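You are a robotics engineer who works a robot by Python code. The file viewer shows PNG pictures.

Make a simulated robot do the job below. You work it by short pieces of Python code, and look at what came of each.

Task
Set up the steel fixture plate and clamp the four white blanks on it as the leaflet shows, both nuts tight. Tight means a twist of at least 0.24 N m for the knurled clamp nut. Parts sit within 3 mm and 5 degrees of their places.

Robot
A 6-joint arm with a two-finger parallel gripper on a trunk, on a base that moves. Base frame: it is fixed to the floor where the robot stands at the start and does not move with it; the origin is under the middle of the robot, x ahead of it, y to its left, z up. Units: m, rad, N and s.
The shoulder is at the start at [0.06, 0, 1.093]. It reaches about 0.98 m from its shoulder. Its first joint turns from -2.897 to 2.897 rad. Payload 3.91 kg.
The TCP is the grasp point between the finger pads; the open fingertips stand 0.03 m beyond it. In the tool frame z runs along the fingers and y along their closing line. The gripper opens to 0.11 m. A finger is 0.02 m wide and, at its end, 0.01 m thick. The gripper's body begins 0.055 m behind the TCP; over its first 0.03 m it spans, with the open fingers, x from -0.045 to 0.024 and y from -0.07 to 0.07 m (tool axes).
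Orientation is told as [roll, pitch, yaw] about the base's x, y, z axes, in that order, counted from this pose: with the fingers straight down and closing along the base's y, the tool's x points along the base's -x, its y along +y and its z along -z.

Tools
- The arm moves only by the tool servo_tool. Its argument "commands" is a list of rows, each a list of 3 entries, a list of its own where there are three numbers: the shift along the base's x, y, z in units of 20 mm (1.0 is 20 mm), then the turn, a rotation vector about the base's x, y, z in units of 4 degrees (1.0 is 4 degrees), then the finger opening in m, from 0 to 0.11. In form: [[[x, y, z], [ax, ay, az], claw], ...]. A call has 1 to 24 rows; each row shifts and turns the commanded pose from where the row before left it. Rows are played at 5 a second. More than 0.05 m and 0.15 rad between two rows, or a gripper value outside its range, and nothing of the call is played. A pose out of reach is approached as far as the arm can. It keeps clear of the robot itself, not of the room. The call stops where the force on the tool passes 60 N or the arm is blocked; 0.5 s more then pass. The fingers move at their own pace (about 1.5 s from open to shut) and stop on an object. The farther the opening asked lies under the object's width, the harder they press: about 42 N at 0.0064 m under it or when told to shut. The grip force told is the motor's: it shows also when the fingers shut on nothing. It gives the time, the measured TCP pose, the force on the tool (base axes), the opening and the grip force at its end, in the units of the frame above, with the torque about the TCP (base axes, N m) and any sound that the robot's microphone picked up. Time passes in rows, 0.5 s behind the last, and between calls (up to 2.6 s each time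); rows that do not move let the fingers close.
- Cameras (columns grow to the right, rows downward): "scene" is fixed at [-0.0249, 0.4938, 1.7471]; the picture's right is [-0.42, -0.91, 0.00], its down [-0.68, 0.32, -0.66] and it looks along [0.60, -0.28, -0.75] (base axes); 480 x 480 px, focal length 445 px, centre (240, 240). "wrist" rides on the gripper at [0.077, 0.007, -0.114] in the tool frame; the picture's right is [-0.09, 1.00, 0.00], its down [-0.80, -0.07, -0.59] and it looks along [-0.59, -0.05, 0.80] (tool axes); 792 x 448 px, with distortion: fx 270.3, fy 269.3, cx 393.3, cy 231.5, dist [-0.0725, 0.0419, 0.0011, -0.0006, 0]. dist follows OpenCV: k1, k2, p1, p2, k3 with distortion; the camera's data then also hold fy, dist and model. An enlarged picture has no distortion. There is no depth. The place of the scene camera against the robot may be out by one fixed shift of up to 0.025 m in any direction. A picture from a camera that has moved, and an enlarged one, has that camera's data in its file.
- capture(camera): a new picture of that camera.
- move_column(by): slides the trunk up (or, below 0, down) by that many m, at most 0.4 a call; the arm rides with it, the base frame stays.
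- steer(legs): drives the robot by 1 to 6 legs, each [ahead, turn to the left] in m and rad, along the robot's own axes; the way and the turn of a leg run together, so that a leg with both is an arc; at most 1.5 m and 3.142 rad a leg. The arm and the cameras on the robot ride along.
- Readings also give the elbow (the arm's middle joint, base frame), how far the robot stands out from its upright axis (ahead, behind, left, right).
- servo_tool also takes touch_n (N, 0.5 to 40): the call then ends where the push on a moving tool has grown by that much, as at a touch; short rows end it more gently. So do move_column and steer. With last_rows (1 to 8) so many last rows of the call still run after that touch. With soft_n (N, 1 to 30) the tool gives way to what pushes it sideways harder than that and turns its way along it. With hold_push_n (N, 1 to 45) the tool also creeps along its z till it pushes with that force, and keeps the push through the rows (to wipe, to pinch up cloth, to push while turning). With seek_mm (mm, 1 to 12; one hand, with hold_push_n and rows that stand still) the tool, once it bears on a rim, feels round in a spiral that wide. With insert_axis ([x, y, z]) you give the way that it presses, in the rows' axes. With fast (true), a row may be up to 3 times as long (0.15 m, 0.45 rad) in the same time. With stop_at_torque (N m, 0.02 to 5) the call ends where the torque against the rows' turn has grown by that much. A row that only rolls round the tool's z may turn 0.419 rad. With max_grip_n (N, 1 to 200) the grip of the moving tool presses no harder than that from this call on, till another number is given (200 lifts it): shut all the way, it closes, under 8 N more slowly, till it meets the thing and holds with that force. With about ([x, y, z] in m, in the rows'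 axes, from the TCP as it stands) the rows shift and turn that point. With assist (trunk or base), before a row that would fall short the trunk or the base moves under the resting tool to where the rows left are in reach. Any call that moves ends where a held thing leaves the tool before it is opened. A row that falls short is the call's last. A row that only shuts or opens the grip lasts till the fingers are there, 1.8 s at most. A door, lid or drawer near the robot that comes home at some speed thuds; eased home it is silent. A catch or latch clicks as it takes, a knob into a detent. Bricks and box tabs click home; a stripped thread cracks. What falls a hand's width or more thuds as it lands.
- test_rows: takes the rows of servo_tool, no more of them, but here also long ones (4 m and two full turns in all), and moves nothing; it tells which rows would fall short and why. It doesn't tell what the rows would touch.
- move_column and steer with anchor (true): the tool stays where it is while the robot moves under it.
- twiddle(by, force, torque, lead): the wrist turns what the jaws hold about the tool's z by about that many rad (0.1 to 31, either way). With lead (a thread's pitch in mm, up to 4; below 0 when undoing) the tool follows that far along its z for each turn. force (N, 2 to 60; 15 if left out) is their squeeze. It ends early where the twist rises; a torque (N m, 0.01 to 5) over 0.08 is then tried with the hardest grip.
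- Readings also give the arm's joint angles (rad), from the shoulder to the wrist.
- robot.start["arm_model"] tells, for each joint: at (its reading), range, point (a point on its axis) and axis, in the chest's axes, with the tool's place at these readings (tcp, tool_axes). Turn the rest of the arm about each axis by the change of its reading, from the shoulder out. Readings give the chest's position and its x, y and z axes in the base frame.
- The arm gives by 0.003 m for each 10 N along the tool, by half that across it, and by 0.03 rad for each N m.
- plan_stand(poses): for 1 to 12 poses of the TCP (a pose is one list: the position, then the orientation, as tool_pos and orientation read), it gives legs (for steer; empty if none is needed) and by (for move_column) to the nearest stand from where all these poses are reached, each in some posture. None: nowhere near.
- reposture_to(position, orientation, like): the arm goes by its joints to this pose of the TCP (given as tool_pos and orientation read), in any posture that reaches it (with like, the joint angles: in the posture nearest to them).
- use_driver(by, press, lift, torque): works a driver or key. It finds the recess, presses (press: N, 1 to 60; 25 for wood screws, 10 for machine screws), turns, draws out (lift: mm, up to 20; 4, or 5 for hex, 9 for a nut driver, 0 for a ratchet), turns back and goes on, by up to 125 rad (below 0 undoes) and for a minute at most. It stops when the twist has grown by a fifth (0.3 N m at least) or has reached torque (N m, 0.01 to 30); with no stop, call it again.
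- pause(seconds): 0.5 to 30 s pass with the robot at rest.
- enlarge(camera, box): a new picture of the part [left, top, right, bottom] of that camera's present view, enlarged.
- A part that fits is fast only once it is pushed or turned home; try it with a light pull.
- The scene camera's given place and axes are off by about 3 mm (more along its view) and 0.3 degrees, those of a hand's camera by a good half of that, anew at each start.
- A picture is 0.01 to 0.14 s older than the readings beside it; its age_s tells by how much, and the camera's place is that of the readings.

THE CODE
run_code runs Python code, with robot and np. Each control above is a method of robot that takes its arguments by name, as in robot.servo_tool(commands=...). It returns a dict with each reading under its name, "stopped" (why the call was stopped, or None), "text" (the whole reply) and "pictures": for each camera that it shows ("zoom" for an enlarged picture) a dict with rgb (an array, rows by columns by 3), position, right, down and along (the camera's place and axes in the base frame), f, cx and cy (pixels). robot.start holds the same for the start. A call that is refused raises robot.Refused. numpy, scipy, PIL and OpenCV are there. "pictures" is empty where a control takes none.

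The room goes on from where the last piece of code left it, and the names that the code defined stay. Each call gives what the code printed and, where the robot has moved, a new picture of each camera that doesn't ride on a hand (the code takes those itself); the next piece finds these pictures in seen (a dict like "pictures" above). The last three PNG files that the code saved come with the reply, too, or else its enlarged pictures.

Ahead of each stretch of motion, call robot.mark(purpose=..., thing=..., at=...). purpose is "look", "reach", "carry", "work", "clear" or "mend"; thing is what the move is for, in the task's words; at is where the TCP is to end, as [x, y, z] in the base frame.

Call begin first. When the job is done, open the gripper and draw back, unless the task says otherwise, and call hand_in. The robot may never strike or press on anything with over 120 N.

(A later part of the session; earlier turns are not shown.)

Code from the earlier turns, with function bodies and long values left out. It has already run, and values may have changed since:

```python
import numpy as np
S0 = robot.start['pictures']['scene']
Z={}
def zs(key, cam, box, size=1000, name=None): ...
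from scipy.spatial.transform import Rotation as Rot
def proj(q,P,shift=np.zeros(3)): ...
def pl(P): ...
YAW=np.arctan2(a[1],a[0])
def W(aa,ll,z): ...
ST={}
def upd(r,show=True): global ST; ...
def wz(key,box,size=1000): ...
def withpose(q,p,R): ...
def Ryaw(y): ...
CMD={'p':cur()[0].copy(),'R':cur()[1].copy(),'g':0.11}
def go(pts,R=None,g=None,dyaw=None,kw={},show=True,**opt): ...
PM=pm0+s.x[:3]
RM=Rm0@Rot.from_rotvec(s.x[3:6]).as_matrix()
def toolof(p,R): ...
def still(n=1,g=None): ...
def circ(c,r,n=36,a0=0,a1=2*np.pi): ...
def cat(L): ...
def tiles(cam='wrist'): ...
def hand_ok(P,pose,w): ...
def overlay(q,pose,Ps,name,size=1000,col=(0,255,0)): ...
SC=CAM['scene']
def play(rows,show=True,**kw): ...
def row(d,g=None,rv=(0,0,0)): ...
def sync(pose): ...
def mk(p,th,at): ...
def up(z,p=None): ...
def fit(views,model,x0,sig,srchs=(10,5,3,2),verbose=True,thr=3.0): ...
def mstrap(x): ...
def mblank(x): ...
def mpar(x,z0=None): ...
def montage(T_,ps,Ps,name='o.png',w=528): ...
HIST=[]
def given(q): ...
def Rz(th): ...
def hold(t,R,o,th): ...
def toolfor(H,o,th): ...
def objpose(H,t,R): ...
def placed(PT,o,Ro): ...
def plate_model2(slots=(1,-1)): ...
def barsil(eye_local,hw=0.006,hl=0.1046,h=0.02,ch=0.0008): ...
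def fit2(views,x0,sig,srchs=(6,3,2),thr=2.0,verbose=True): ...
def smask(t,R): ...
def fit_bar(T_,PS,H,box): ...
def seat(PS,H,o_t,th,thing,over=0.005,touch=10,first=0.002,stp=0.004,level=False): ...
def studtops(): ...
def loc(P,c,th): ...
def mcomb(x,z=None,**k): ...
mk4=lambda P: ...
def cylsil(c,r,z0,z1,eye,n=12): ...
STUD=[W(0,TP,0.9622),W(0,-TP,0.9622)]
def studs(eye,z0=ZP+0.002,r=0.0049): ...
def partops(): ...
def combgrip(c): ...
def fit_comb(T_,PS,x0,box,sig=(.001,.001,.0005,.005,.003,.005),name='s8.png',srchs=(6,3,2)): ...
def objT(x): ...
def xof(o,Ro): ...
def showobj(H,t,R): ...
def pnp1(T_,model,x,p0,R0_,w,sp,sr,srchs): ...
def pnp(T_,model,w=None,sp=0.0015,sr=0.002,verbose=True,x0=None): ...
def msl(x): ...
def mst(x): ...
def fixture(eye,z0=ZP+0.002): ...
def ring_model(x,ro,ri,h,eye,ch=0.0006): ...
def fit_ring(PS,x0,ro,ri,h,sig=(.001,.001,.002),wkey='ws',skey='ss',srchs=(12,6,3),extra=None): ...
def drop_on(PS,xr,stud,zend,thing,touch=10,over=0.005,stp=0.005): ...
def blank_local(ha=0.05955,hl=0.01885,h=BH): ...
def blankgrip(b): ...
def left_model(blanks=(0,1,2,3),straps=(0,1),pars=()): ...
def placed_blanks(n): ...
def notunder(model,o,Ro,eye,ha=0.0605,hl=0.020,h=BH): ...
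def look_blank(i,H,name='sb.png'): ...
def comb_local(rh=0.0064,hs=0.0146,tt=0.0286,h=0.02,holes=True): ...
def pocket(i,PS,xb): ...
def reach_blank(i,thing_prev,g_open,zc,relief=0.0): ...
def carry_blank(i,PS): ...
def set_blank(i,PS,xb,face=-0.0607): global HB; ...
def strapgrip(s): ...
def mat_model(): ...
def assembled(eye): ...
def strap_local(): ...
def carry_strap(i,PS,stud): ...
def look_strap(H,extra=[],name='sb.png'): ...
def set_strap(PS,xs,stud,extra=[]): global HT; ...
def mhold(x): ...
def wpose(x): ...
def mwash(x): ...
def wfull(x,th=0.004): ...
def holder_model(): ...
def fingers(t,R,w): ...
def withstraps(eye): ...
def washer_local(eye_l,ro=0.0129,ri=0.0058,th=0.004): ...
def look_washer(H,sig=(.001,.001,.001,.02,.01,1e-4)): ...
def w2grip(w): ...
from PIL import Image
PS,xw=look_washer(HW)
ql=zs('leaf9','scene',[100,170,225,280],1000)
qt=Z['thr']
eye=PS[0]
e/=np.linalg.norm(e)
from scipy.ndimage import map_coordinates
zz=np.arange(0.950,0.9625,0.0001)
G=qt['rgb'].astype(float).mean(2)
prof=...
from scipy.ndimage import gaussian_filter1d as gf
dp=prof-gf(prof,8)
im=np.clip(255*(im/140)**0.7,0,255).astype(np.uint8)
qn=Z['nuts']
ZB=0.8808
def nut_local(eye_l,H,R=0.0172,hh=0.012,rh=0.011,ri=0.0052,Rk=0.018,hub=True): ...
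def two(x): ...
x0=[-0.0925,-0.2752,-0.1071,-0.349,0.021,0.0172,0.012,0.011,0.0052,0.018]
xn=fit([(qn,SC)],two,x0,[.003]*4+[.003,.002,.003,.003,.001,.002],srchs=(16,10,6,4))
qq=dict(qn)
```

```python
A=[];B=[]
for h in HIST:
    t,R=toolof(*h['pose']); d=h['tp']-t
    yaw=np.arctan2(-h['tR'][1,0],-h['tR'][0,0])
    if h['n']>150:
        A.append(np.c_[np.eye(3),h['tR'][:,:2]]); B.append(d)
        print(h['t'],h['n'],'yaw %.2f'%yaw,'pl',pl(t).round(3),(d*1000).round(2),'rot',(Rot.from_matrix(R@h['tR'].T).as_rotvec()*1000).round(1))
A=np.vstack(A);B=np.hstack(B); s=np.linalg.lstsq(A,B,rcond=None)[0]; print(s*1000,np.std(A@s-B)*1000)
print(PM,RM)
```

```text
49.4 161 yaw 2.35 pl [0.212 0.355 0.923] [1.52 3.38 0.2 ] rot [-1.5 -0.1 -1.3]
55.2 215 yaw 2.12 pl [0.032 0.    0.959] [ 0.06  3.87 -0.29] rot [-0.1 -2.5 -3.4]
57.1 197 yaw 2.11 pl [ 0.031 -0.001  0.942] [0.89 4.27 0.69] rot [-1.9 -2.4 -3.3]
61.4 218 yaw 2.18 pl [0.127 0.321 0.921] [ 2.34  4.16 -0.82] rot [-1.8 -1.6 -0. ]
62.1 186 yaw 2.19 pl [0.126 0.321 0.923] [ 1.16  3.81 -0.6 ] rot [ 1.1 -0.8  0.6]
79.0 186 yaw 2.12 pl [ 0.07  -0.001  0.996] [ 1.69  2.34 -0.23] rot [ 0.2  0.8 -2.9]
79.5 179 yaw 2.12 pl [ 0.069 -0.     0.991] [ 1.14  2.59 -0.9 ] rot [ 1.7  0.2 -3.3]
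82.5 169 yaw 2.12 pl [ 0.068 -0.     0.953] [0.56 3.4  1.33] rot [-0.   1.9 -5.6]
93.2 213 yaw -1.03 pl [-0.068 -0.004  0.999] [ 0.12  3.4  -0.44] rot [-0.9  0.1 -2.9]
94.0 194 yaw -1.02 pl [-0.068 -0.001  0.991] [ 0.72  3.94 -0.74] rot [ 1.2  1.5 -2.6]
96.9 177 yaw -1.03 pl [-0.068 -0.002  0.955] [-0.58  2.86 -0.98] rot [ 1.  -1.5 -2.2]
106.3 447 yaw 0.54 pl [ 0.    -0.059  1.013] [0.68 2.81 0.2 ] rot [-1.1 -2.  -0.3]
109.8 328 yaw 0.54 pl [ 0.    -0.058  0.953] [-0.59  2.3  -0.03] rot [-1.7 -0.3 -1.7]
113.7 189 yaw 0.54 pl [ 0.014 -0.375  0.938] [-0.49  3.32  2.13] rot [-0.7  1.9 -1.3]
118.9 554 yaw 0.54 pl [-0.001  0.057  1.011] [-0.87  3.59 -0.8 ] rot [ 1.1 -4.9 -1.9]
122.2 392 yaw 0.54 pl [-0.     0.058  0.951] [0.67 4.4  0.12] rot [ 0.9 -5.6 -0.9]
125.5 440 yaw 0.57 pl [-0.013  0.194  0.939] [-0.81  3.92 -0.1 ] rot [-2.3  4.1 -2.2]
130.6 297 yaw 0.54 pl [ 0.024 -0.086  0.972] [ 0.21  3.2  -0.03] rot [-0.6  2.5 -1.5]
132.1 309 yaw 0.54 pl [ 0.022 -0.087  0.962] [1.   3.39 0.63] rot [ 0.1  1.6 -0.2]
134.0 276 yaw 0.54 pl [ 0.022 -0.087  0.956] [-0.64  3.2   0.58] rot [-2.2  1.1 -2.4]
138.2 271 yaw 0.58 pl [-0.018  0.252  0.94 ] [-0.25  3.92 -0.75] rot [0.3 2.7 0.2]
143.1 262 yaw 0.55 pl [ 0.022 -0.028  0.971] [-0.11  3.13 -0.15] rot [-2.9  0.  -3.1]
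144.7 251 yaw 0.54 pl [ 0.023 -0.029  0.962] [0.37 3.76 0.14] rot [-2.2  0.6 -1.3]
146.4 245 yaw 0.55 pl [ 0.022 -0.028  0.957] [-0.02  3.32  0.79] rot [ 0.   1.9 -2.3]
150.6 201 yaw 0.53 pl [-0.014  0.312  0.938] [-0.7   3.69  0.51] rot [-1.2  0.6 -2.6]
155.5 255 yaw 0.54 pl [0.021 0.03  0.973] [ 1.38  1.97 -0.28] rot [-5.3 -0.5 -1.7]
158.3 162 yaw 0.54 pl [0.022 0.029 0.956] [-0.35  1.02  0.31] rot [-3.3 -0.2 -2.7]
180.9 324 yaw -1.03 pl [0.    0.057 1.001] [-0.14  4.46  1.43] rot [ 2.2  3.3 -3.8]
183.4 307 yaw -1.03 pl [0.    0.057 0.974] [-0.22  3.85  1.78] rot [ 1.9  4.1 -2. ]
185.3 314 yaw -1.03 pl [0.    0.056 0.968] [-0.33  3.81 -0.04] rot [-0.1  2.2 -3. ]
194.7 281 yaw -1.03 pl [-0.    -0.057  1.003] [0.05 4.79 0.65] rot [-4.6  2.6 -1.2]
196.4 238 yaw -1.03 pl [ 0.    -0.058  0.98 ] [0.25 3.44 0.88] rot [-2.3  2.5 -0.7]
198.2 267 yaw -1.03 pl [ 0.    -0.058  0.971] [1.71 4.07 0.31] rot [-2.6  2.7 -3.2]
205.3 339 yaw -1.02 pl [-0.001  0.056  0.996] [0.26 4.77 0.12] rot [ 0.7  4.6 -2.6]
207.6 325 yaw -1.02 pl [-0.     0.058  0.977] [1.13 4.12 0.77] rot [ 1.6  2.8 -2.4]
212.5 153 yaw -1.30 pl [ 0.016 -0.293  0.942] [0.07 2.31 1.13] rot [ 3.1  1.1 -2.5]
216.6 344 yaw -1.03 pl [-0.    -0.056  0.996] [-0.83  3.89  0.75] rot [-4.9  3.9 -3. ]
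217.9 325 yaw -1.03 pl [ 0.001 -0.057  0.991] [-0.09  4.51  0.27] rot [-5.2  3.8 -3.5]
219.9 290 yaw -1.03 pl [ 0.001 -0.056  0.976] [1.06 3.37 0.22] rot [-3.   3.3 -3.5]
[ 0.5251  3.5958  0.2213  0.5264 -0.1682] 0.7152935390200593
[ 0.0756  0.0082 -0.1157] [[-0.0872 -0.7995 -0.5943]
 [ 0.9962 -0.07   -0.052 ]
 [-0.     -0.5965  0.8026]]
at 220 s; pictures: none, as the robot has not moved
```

```python
NUT=[W(xn[0],xn[1],ZB),W(xn[2],xn[3],ZB)]; NH=0.020
sync(PS)
mk('clear','washer',up(1.0))
r=play([row([0,0,0.0006],0.037)]+still(1,0.037))
hov=up(ZB+NH+0.008+0.030,NUT[0]); p0=CMD['p'].copy()
mk('reach','knurled clamp nut',hov)
r=go([up(1.008,p0),up(1.000,p0*0.4+hov*0.6),up(0.965,hov),hov],R=Ryaw(YAW),g=0.050,g0=0.037,g_span=(0.2,0.6),rot_span=(0.12,0.85),rad=0.02)
T_=tiles(); montage(T_) if False else None
q=robot.capture(camera='wrist')['pictures']['wrist']; Image.fromarray(q['rgb']).save('a.png')
qw=wz('ws',[326,130,458,205],792)
overlay(qw,given(qw),[nut_local(given(qw)[0]-NUT[0],NH,0.017,0.0124,0.011,0.0053,0.0178)[0]+NUT[0]],'ws.png')
```

```text
t 220.9 stop None pos [0.6363, 0.1485, 0.9775] pl [ 0.0045 -0.0523  0.9775] ori [-0.001, 0.001, -1.023] F [-0.6, -0.6, -0.5] T [0.02, -0.01, -0.02] w 0.037 g 0.1
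   > joints allow a turn about the tool's z of: [1.745, -4.189]
t 225.4 stop None pos [0.6671, -0.0892, 0.9392] pl [-0.0916 -0.2719  0.9392] ori [0.005, -0.001, 0.542] F [-0.4, 0.4, -0.7] T [0.02, 0.02, -0.04] w 0.0504 g 0.0
   > joints allow a turn about the tool's z of: [3.84, -2.094]
at 225 s; pictures: scene, a.png, ws.png
```

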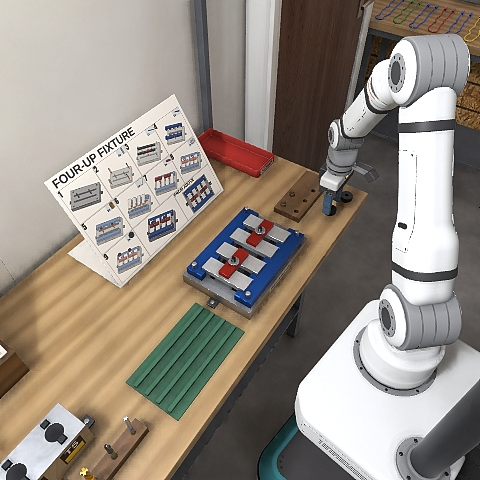

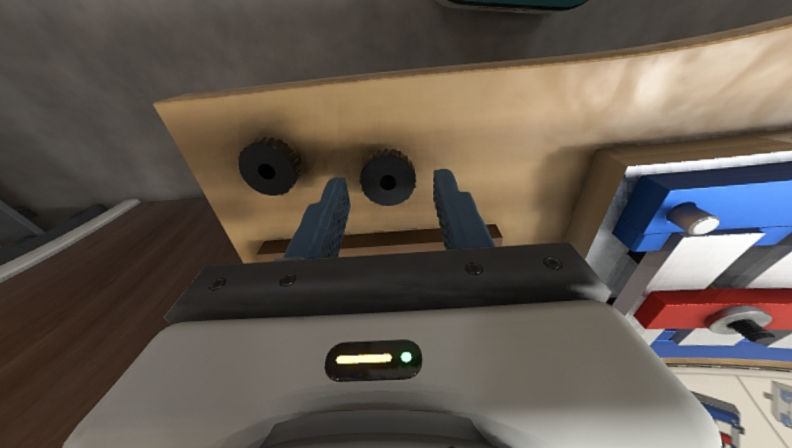

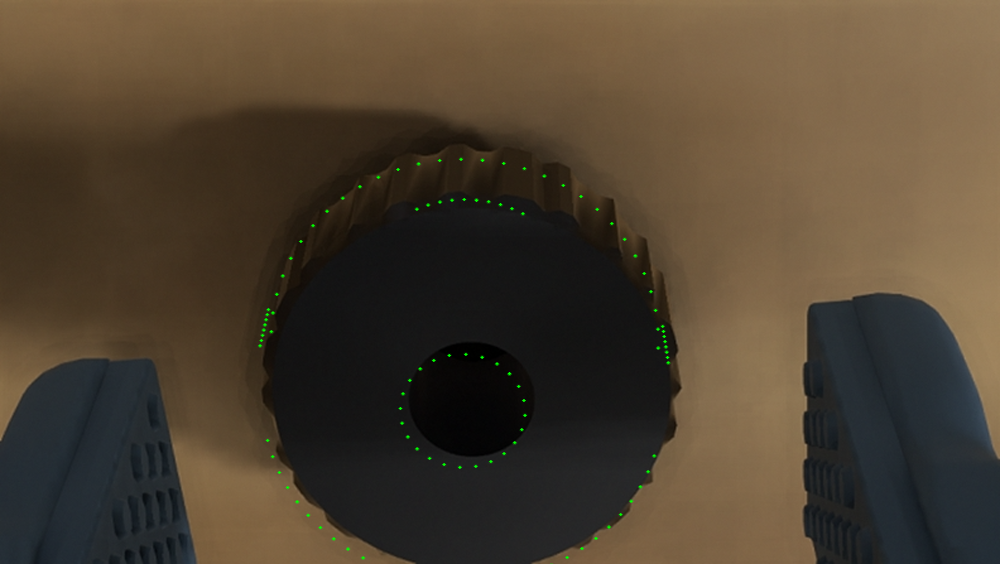

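```python
NP=(0.017,0.0124,0.011,0.0053,0.0178)
def nutm(c,eye,hub=False):
    P,T=nut_local(eye-c,NH,*NP,hub=hub); return P+c,T
def look_nut(k,others):
    T_=tiles(); eye=given(T_[0])[0]
    mdl=cat([withstraps(eye),holder_model()]+[nutm(NUT[j],eye) for j in others]+[nutm(NUT[k],eye)])
    ps=pnp(T_,mdl); t,R=toolof(*ps)
    qw=wz('ws',[316,135,476,225],960)
    x=fit([(qw,ps,lambda P:hand_ok(P,ps,ST['gripper_width']+0.002))],lambda x:nutm(W(*x),ps[0]),pl(NUT[k]),[.002,.002,.0003],srchs=(14,8,4))
    c=W(*x); overlay(qw,ps,[nutm(c,ps[0])[0],fingers(t,R,ST['gripper_width'])],'ws.png')
    q=robot.enlarge(camera='wrist',box=[0,0,792,448])['pictures']['zoom']; overlay(dict(q),ps,mdl[0],'a.png',1400)
    uv=proj(withpose(S0,*SC),c+[0,0,0.025]); box=[int(uv[0])-22,int(uv[1])-22,int(uv[0])+22,int(uv[1])+22]
    qs=zs('ss','scene',box,800); overlay(qs,SC,[nutm(c,SC[0])[0],fingers(t,R,ST['gripper_width'])],'ss.png',800)
    print('tool',pl(t),'nut in tool',R.T@(c-t),'tilt',Rot.from_matrix(R@Ryaw(YAW).T).as_rotvec())
    return ps,c
PS,cn=look_nut(0,[1])
```

```text
pnp n 241 med 0.4 d [ 0.8518 -0.2204  0.7545 -0.1422 -0.2957 -2.0914] scores [173. 162. 165. 160. 167.  41. 162. 167. 167. 164.]
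fit n 74 med 0.77 [-0.0926 -0.2751  0.8808]
tool [-0.0927 -0.2736  0.939 ] nut in tool [-0.0002 -0.0017  0.0582] tilt [ 0.0014  0.0024 -0.0012]
at 225 s; pictures: ws.png, a.png, ss.png
```

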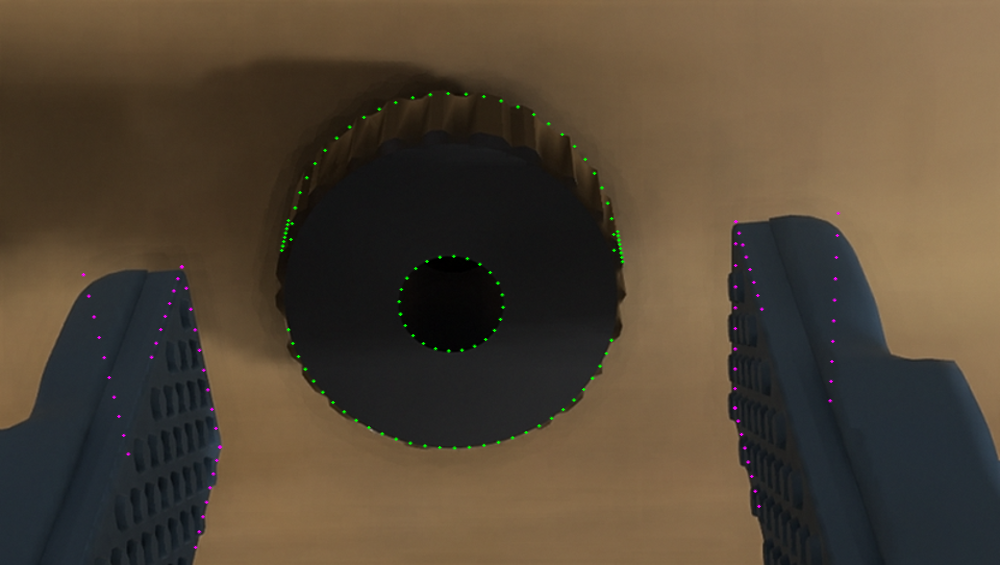

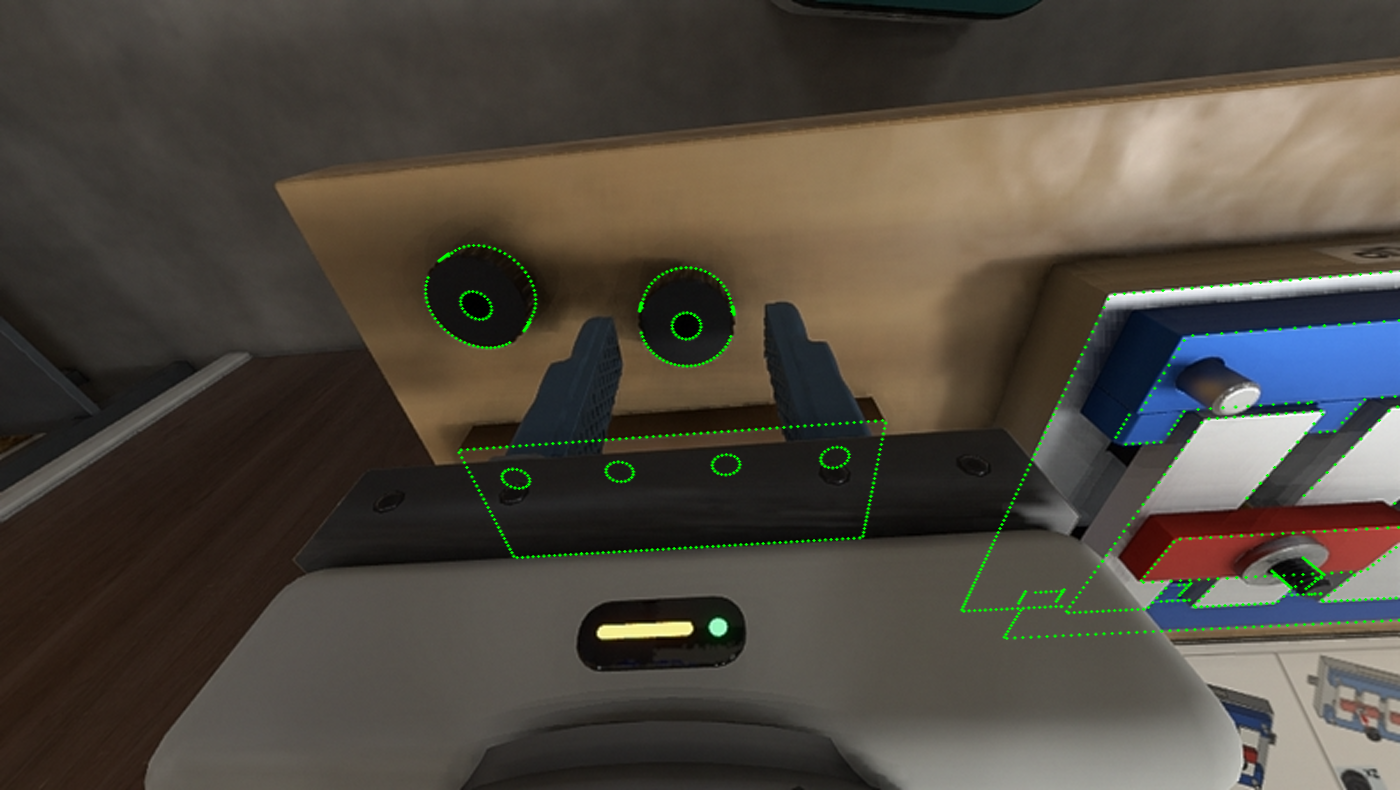

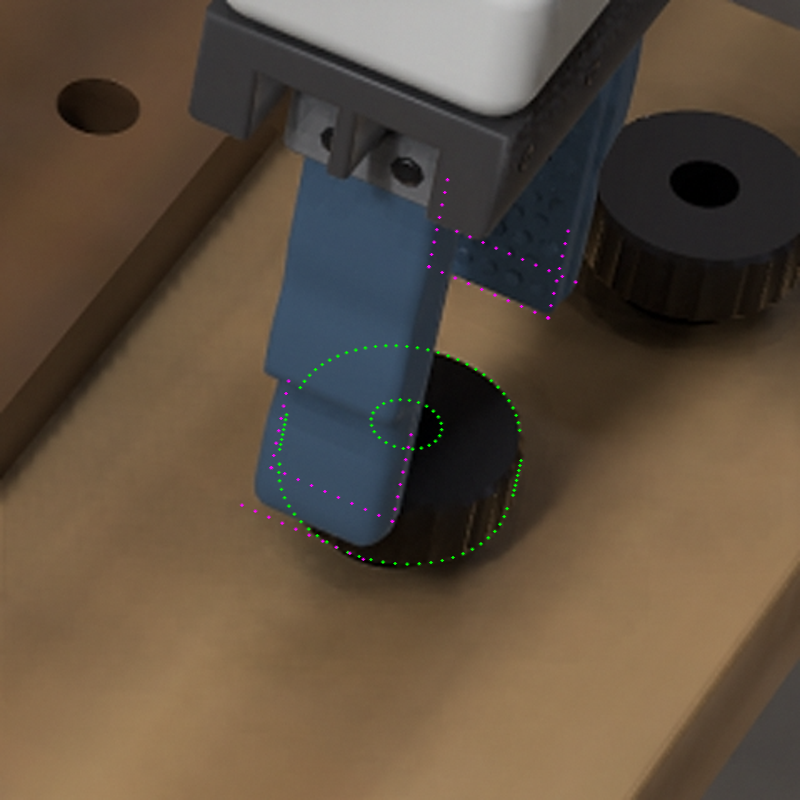

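```python
t,R=sync(PS); tg=cn+[0,0,0.034]-R@[0.0003,0,0]; d=tg-t; print(d)
mk('reach','knurled clamp nut',tg)
r=play([row([d[0],d[1],d[2]*0.35]),row([0,0,d[2]*0.4]),row([0,0,d[2]*0.25],0.046)])
PS,cn=look_nut(0,[1])
```

```text
[ 0.0011 -0.0011 -0.0242]
t 226.6 stop None pos [0.6684, -0.0889, 0.9139] pl [-0.0903 -0.2723  0.9139] ori [0.005, -0.001, 0.553] F [0.1, -0.4, 0.0] T [0.01, 0.0, 0.01] w 0.046 g 0.0
   > joints allow a turn about the tool's z of: [3.84, -2.094]
pnp n 184 med 0.31 d [-0.5928  0.875   1.091  -0.1599  0.0737 -1.367 ] scores [132. 136. 136. 134. 126. 131. 135. 134. 137. 138.]
fit n 67 med 0.88 [-0.0926 -0.2751  0.8809]
tool [-0.0917 -0.2749  0.9141] nut in tool [ 0.0009 -0.0003  0.0333] tilt [0.0028 0.0043 0.0085]
at 227 s; pictures: scene, ws.png, a.png, ss.png
```

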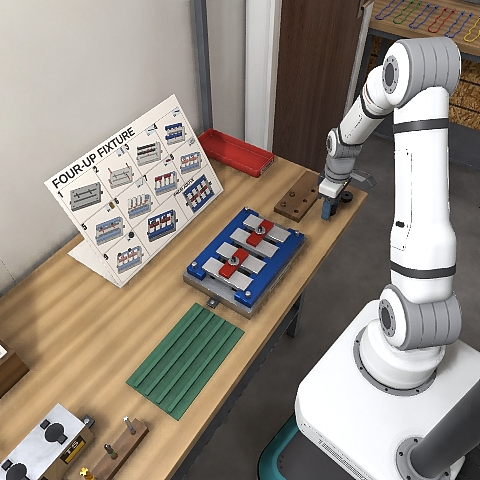

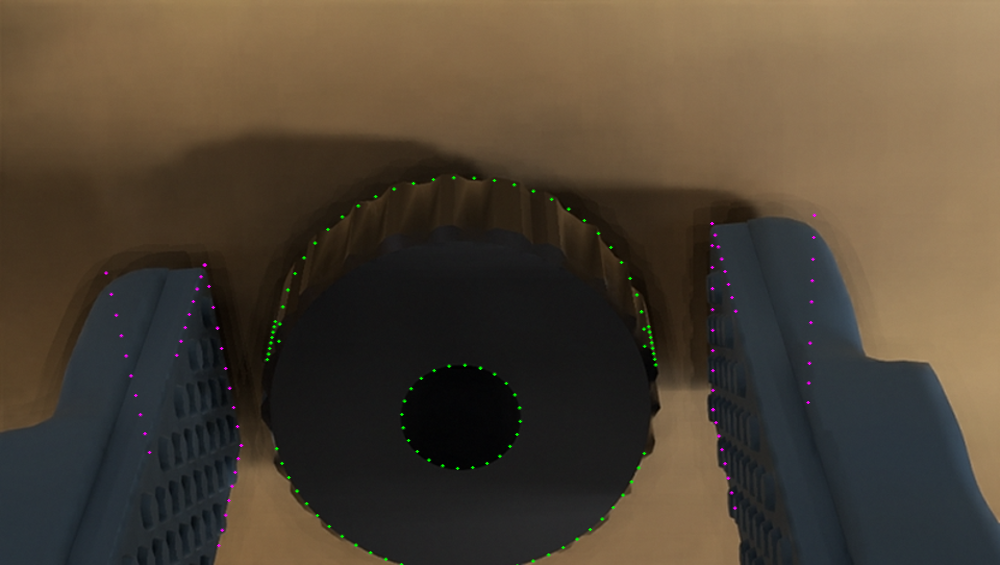

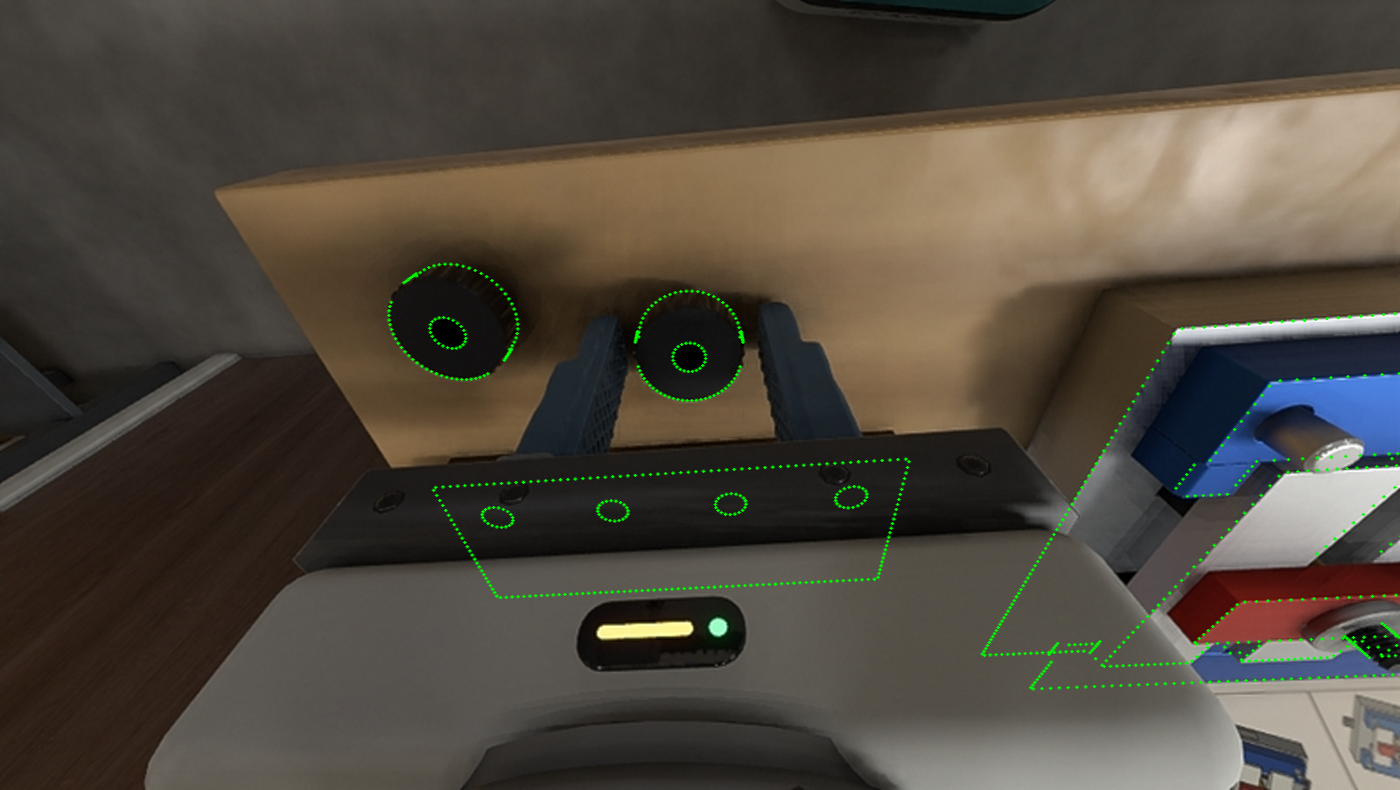

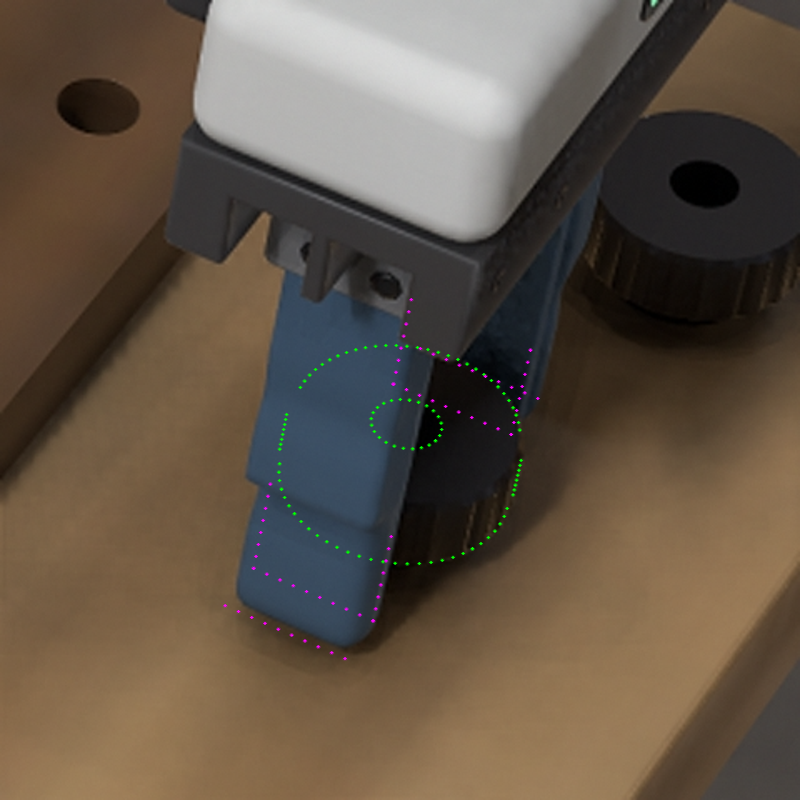

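```python
t,R=sync(PS)
r=play(still(1,0.0))
Rn=Ryaw(YAW+np.pi/2)
HN=(np.array([0.0009,0.0,0.0333]),Rn.T@Rz(YAW))
hov=up(0.9627+0.005,STUD[0])-Rn@HN[0]; p0=CMD['p'].copy()
mk('carry','knurled clamp nut',hov)
if 0.030<r['gripper_width']<0.038:
    r=go([up(0.985,p0),up(1.022,p0*0.6+hov*0.4),up(1.022,hov),hov],R=Rn,g=0.0,rot_span=(0.1,0.85))
def look_held(H,stud,sig=(.001,.001,.001,.02,.02,1e-4),R0=None):
    T_=tiles(); eye=given(T_[0])[0]; t,R=toolof(*given(T_[0])); o=t+R@H[0]
    mdl=notunder(withstraps(eye),o,Rz(YAW),eye,0.017,0.017,0.02)
    ps=pnp(T_,mdl); t,R=toolof(*ps); o=t+R@H[0]; Ro=Rz(YAW); x0=xof(o,Ro)
    uv=proj(withpose(S0,*SC),o+[0,0,0.005]); box=[int(uv[0])-20,int(uv[1])-20,int(uv[0])+20,int(uv[1])+20]
    qs=zs('sw','scene',box,600); qw=wz('ww',[316,140,476,230],800)
    views=[(qw,ps,nut_local(Ro.T@(ps[0]-o),NH,*NP,hub=False),lambda P:hand_ok(P,ps,ST['gripper_width']+0.002)),(qs,SC,nut_local(Ro.T@(SC[0]-o),NH,*NP),smask(t,R))]
    x=fit2(views,x0,sig,srchs=(10,5,3))
    g=lambda q:dict(q,rgb=(255*(q['rgb']/255.)**0.6).astype(np.uint8))
    overlay(g(qw),ps,[placed(views[0][2],*objT(x))[0],mdl[0]],'ww.png'); overlay(g(qs),SC,[placed(views[1][2],*objT(x))[0],studs(SC[0],0.952)[0]],'sw.png',800)
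    print('in tool',R.T@(W(*x[:3])-t),'off stud',x[:3]-pl(stud),'tool z',R[:,2])
    return ps,x
PS,xk=look_held(HN,STUD[0])
```

```text
t 227.6 stop None pos [0.6685, -0.0888, 0.9141] pl [-0.0902 -0.2723  0.9141] ori [0.005, -0.001, 0.553] F [0.6, -0.6, 0.2] T [-0.01, 0.01, -0.01] w 0.0347 g 42.3
   > mean force: [0.3, -0.27, 0.12]
   > joints allow a turn about the tool's z of: [3.84, -2.094]
t 231.9 stop None pos [0.5765, 0.2433, 1.0016] pl [0.0021 0.0598 1.0016] ori [0.001, -0.005, 2.109] F [0.0, -0.9, -0.4] T [0.01, 0.01, 0.0] w 0.0347 g 41.7
   > joints allow a turn about the tool's z of: [4.538, -1.396]
pnp n 279 med 0.33 d [ 2.3051 -0.2416 -1.5186  0.8655  1.4239  0.5986] scores [203. 208. 208. 205. 204. 102. 168. 159. 212. 202.]
fit n [60, 25] med 0.61 [-0.0003  0.0572  0.967   0.0147 -0.0048 -0.    ]
in tool [ 0.0009 -0.0001  0.0328] off stud [-0.0003 -0.0007  0.0048] tool z [-0.0029  0.0023 -1.    ]
at 232 s; pictures: scene, ww.png, sw.png
```

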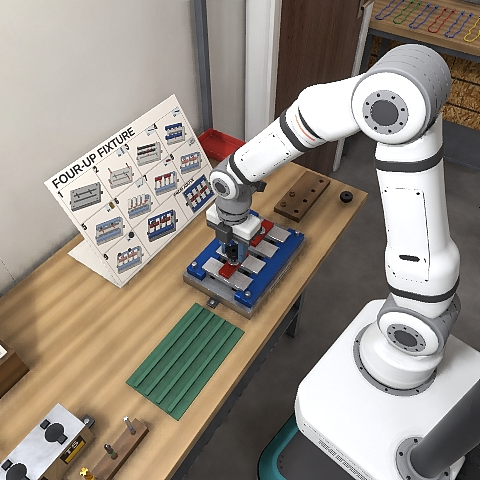

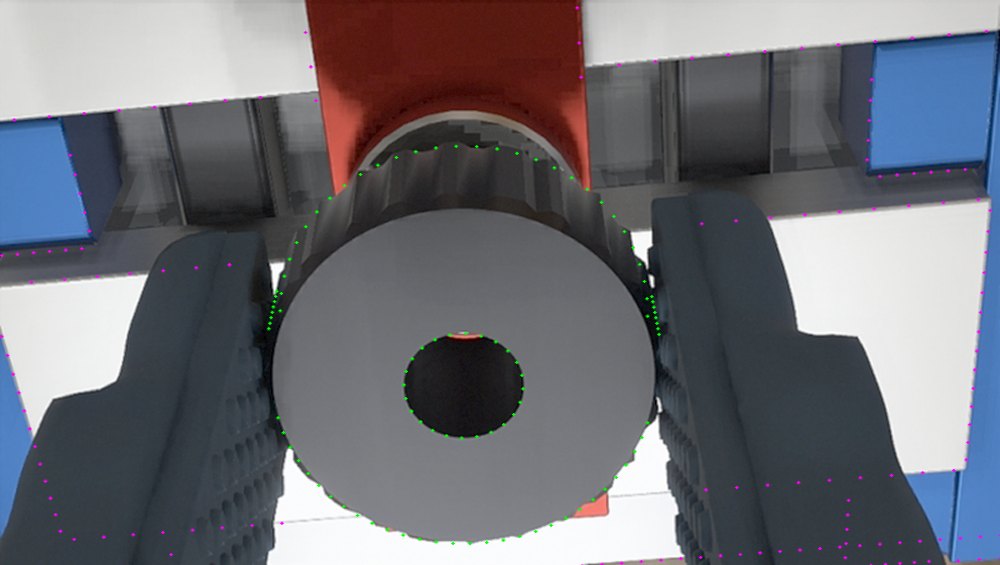

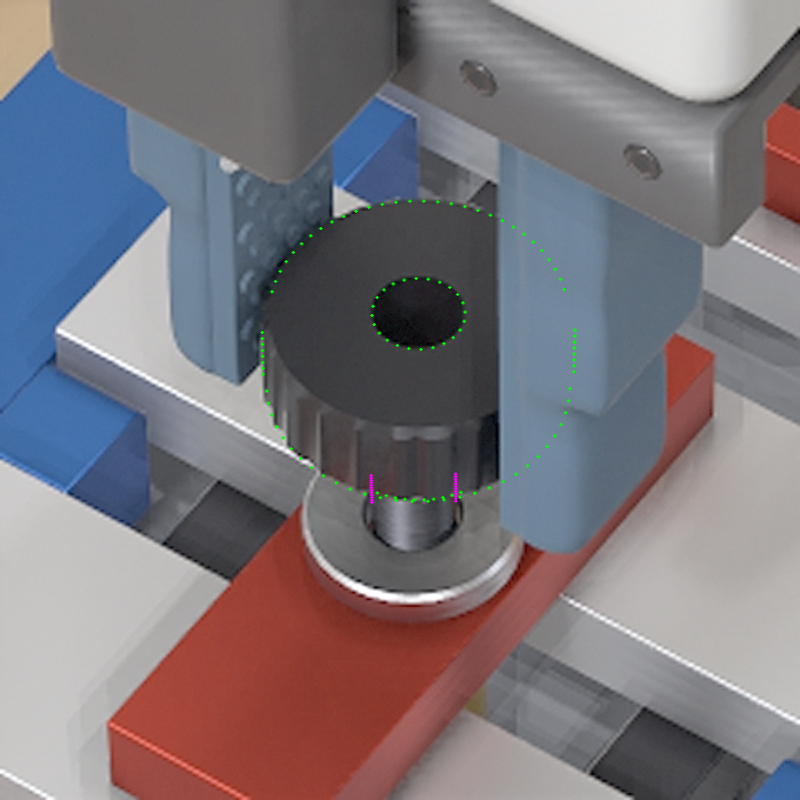

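```python
t,R=sync(PS); d=up(0.9605,STUD[0])-W(*xk[:3]); print(d)
mk('carry','knurled clamp nut',t+d)
r=play([row([d[0],d[1],-0.002])]+[row([0,0,-0.002]) for _ in range(5)],touch_n=4)
PS,xk=look_held(HN,STUD[0])
```

```text
[-0.0001  0.0007 -0.0065]
t 233.7 stop stopped in row 6: the force on the tool changed by as much as was asked; the commanded pose now lies on the row's line, as far along as the tool got pos [0.5754, 0.2443, 0.9914] pl [0.0016 0.0612 0.9914] ori [0.003, -0.005, 2.109] F [-0.3, 0.6, -2.2] T [-0.03, -0.01, 0.01] w 0.0347 g 42.2
   > joints allow a turn about the tool's z of: [4.538, -1.396]
   > stopped in row 6: the force on the tool changed by as much as was asked; the commanded pose now lies on the row's line, as far along as the tool got
pnp n 258 med 0.3 d [ 0.1117 -0.134  -1.2719  0.9303  0.866   0.6068] scores [190. 185. 167. 200. 187. 192. 196. 192. 197. 193.]
fit n [65, 16] med 0.59 [ 0.0001  0.058   0.9574  0.012  -0.0049 -0.    ]
in tool [ 0.0009 -0.0001  0.0331] off stud [ 0.0001  0.0001 -0.0048] tool z [-0.003   0.0019 -1.    ]
at 234 s; pictures: scene, ww.png, sw.png
```

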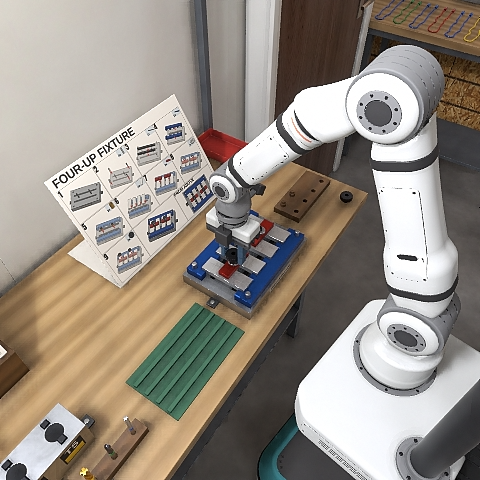

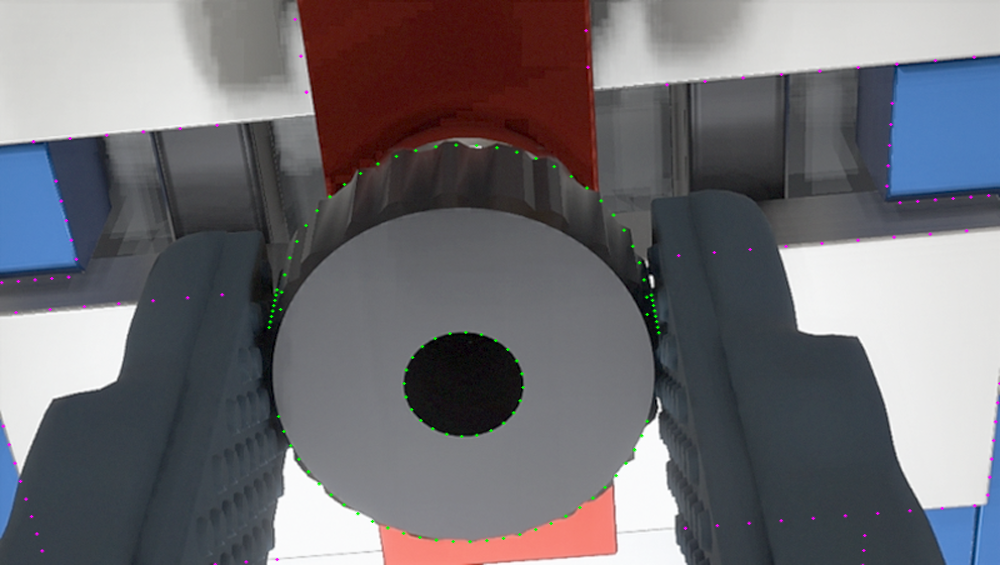

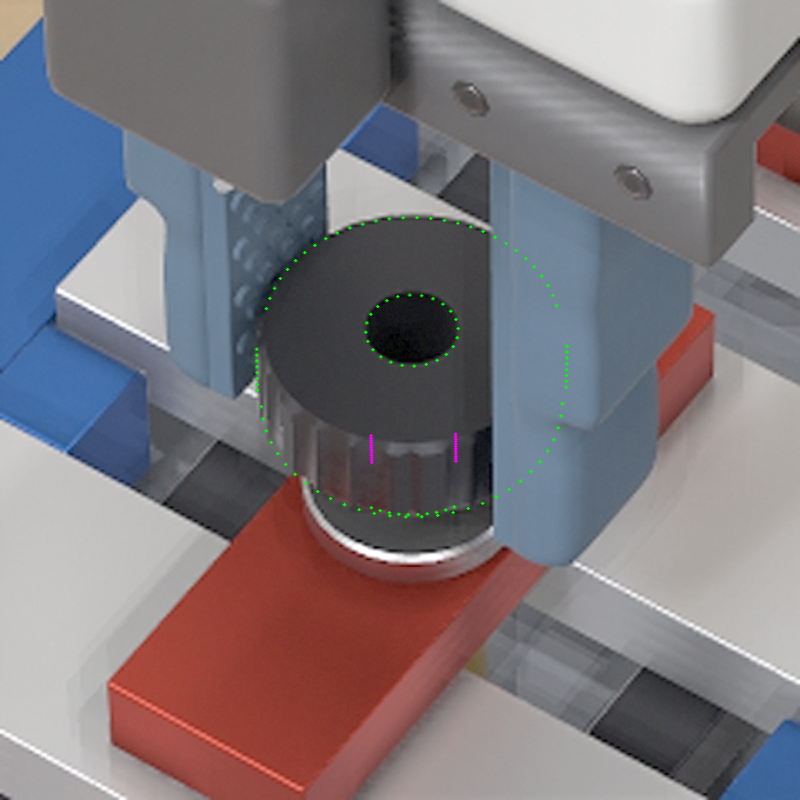

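```python
mk('work','knurled clamp nut',np.array(ST['tool_pos'])-[0,0,0.006])
r=robot.twiddle(by=31,force=15,torque=0.4,lead=1.5); upd(r); print(r['text'])
```

```text
t 298.1 stop None pos [0.5772, 0.2441, 0.9864] pl [0.0031 0.0601 0.9864] ori [0.005, 0.013, -2.089] F [0.1, 0.1, 0.0] T [0.0, -0.01, 0.03] w 0.0547 g 0.0
   > mean force: [0.11, -0.21, -0.39]
   > fingers rolled: 19.897
   > strokes: 7
t: 298.1
tool_pos: [0.5772, 0.2441, 0.9864]
orientation: [0.005, 0.013, -2.089]
force: [0.1, 0.1, 0.0]
mean force: [0.11, -0.21, -0.39]
wrist_torque: [0.0, -0.01, 0.03]
gripper_width: 0.0547
grip_force: 0.0
joint angles: [-0.112, 0.283, 0.0, 2.22, 0.009, 0.625, 2.597]
elbow: [0.354, 0.1216, 1.4687]
trunk travel left (down, up): [-0.518, 0.092]
robot x, y, heading: [0.1693, 0.0212, 0.403]
stands out: [0.55, 0.26, 0.263, 0.263]
chest position: [0.1714, 0.0217, 1.0919]
chest axes: [[0.9196, 0.3928, -0.0001], [-0.3928, 0.9196, 0.0], [0.0001, 0.0001, 1.0]]
fingers rolled: 19.897
strokes: 7
at 298 s; pictures: scene
```

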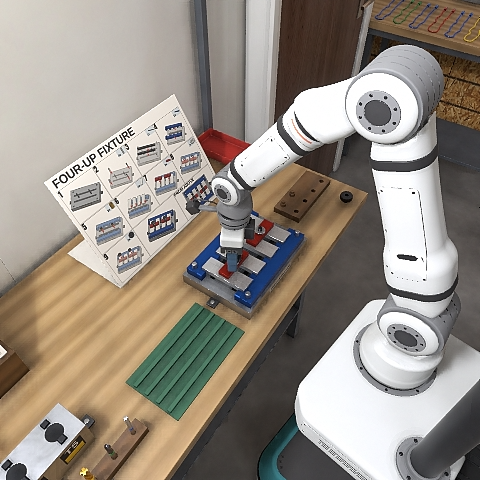

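```python
def look_on(stud,z0):
    T_=tiles(); eye=given(T_[0])[0]; o=up(z0,stud)
    mdl=notunder(withstraps(eye),o,Rz(YAW),eye,0.017,0.017,0.02)
    ps=pnp(T_,mdl); t,R=toolof(*ps); Ro=Rz(YAW); x0=xof(o,Ro)
    uv=proj(withpose(S0,*SC),o+[0,0,0.005]); box=[int(uv[0])-24,int(uv[1])-24,int(uv[0])+24,int(uv[1])+24]
    qs=zs('sw','scene',box,600); qw=wz('ww',[296,110,496,223],800)
    views=[(qw,ps,nut_local(Ro.T@(ps[0]-o),NH,*NP,hub=False),lambda P:hand_ok(P,ps,ST['gripper_width']+0.002)),(qs,SC,nut_local(Ro.T@(SC[0]-o),NH,*NP,hub=False),smask(t,R))]
    x=fit2(views,x0,(.0003,.0003,.003,.005,.005,1e-4),srchs=(14,8,4,3))
    g=lambda q:dict(q,rgb=(255*(q['rgb']/255.)**0.6).astype(np.uint8))
    overlay(g(qw),ps,[placed(views[0][2],*objT(x))[0],mdl[0]],'ww.png'); overlay(g(qs),SC,[placed(views[1][2],*objT(x))[0],withstraps(SC[0])[0]],'sw.png',900)
    print('in tool',R.T@(W(*x[:3])-t),'off stud',x[:3]-pl(stud),'tool z',R[:,2])
    return ps,x
PS,xk=look_on(STUD[0],0.9525)
```

```text
pnp n 450 med 0.24 d [ 0.0646  0.0342  0.0548  1.3272  1.0773 -0.3157] scores [370. 367. 367. 368. 365. 371. 364. 363.]
fit n [69, 0] med 0.53 [ 0.0002  0.0578  0.9535 -0.0003 -0.0018  0.    ]
in tool [0.0011 0.0001 0.0326] off stud [ 0.0002 -0.0001 -0.0087] tool z [ 0.0091  0.0142 -0.9999]
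at 298 s; pictures: ww.png, sw.png
```

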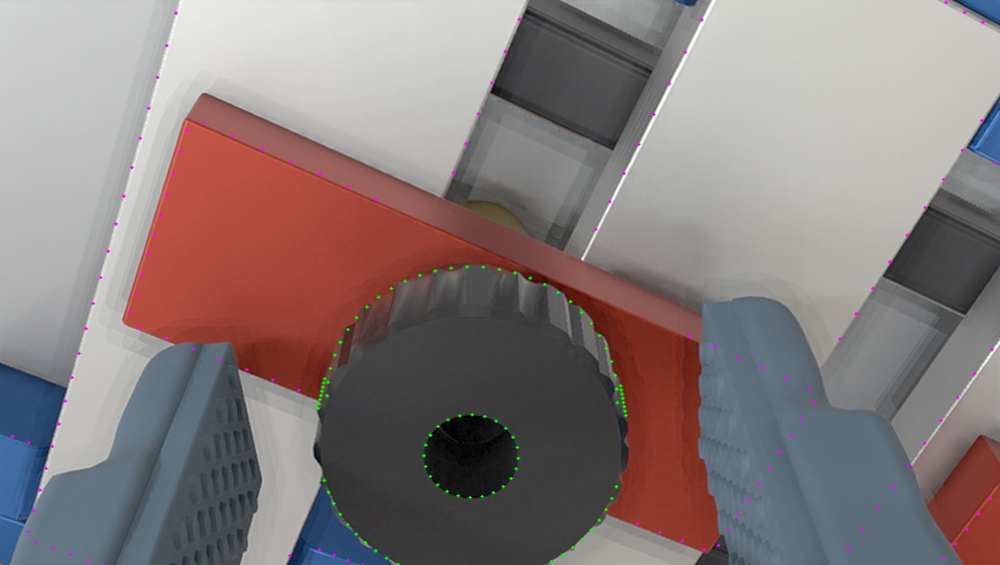

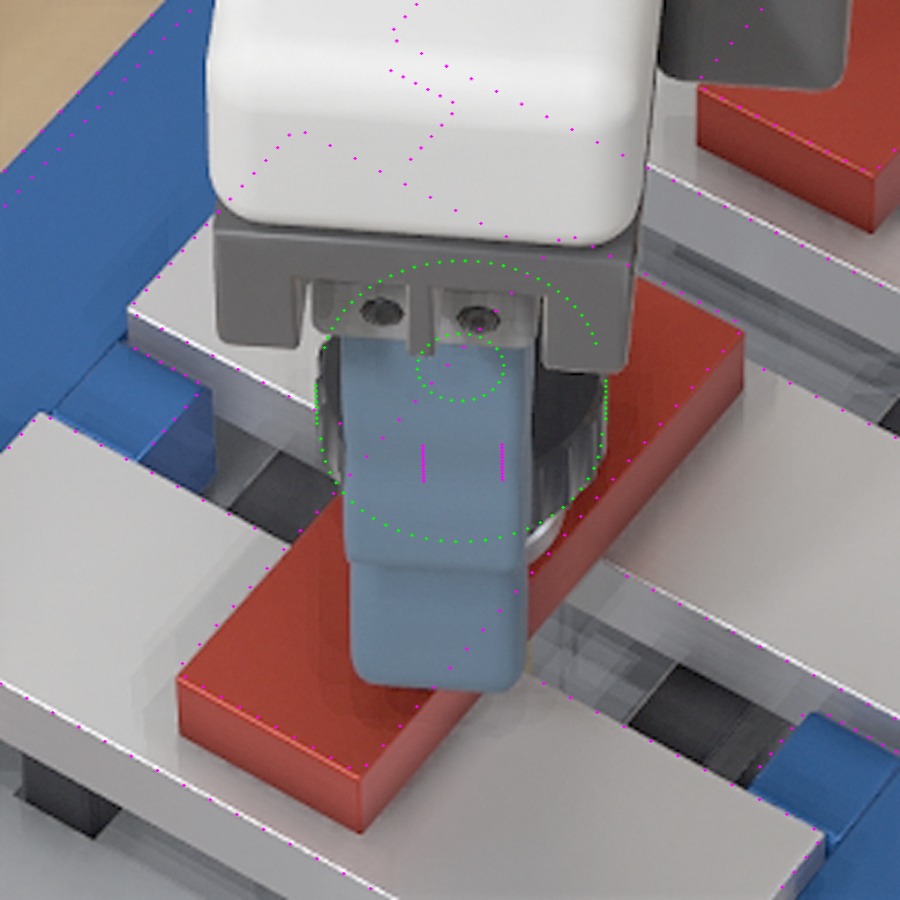

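```python
mk('work','knurled clamp nut',np.array(ST['tool_pos'])-[0,0,0.002])
r=robot.twiddle(by=16,force=15,torque=0.4,lead=1.5); upd(r)
PS,xk=look_on(STUD[0],0.9518)
```

```text
t 354.5 stop the twist at the wrist rose to the torque asked for pos [0.5758, 0.2446, 0.9856] pl [0.0021 0.0612 0.9856] ori [0.0, -0.004, -0.671] F [1.0, 0.6, 0.2] T [0.02, -0.04, 0.0] w 0.0534 g 0.0
   > mean force: [0.0, 0.01, 0.22]
   > fingers rolled: 7.854
   > strokes: 6
   > stopped: the twist at the wrist rose to the torque asked for
pnp n 268 med 0.3 d [ 0.7447 -1.7269 -0.9043 -2.1711  3.3175 -0.6491] scores [188. 196. 164.  98.  99. 195. 201. 106.]
fit n [61, 16] med 0.59 [0.0002 0.0578 0.9515 0.0015 0.0011 0.    ]
in tool [ 0.0005 -0.      0.0328] off stud [ 0.0002 -0.0001 -0.0107] tool z [-0.001  -0.0047 -1.    ]
at 355 s; pictures: scene, ww.png, sw.png
```

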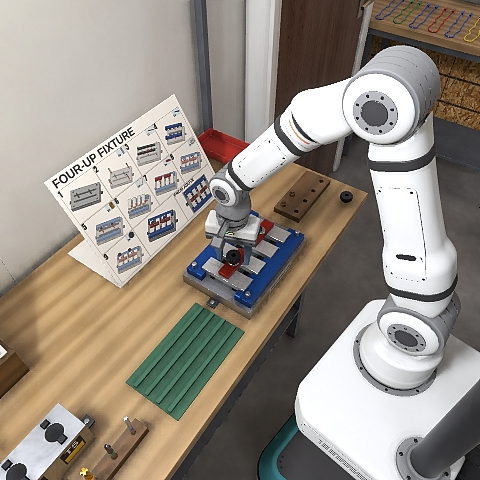

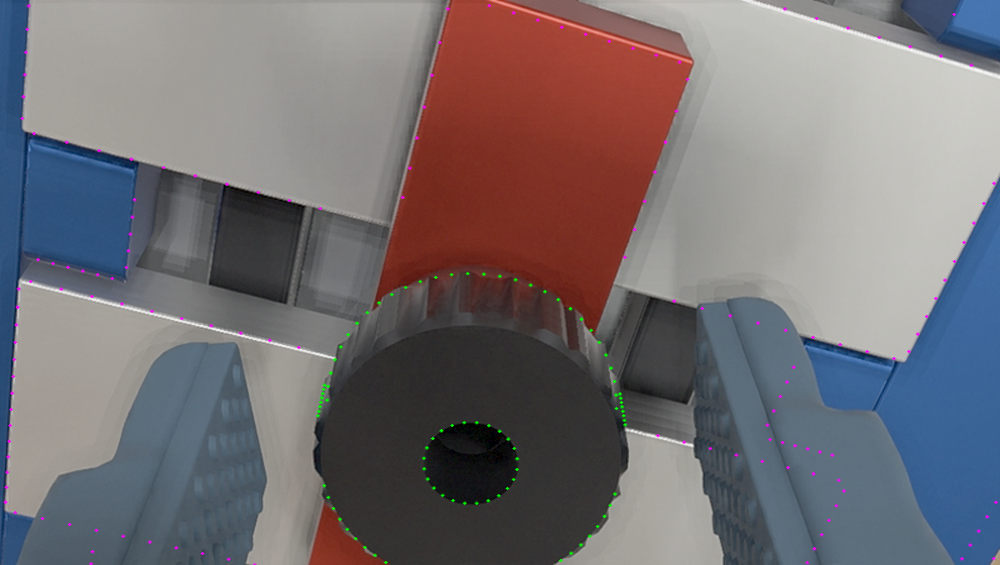

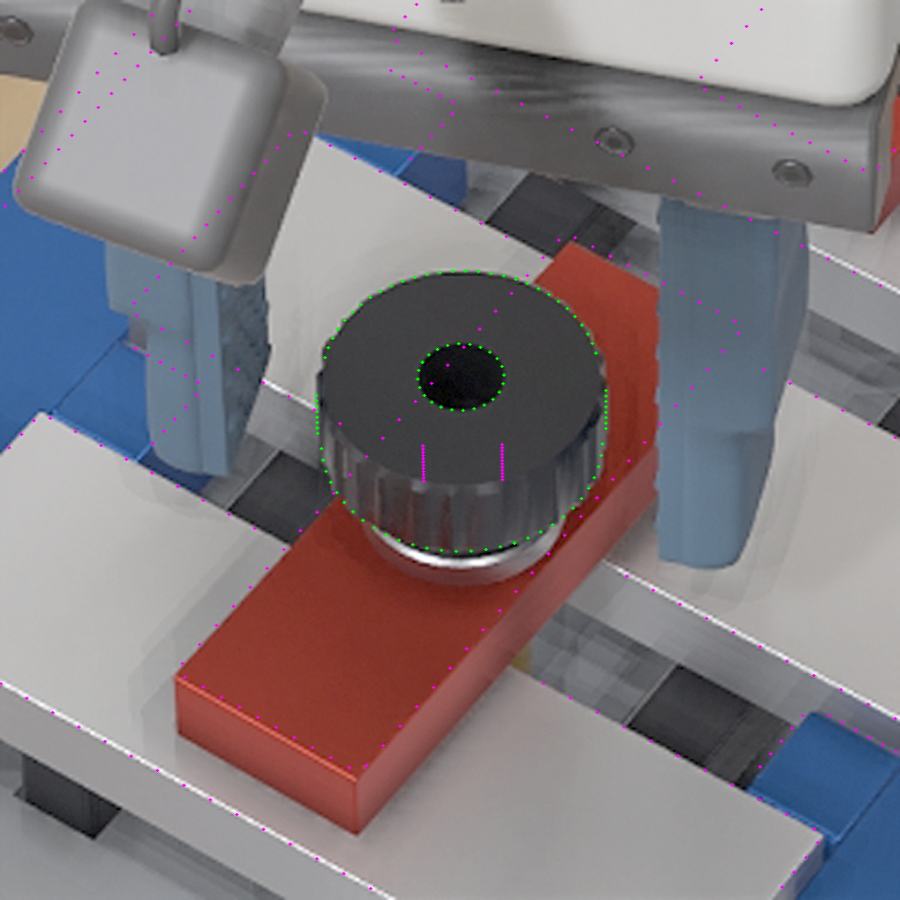

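```python
t,R=sync(PS); CMD['g']=0.053
hov=up(ZB+NH+0.008+0.030,NUT[1]); p0=CMD['p'].copy()
mk('reach','knurled clamp nut',hov)
r=go([up(1.025,p0),up(1.012,p0*0.35+hov*0.65),up(0.965,hov),hov],R=Ryaw(YAW),g=0.050,g0=0.053,g_span=(0.2,0.6),rot_span=(0.12,0.85),rad=0.02)
PS,cn=look_nut(1,[])
```

```text
t 358.3 stop None pos [0.692, -0.1593, 0.94] pl [-0.1063 -0.3448  0.94  ] ori [0.009, -0.001, 0.541] F [-0.6, 0.2, 1.0] T [-0.01, 0.05, 0.04] w 0.0505 g 0.1
   > joints allow a turn about the tool's z of: [3.84, -1.92]
pnp n 106 med 0.21 d [-1.3505  1.8056 -0.0587  0.4688  0.8222 -0.6745] scores [84. 77. 83. 84. 43. 89. 87. 16. 84. 42.]
fit n 75 med 0.6 [-0.1074 -0.349   0.8809]
tool [-0.1079 -0.3473  0.9398] nut in tool [-0.0005 -0.0022  0.0589] tilt [ 0.0073  0.0035 -0.0032]
at 358 s; pictures: scene, ws.png, a.png, ss.png
```

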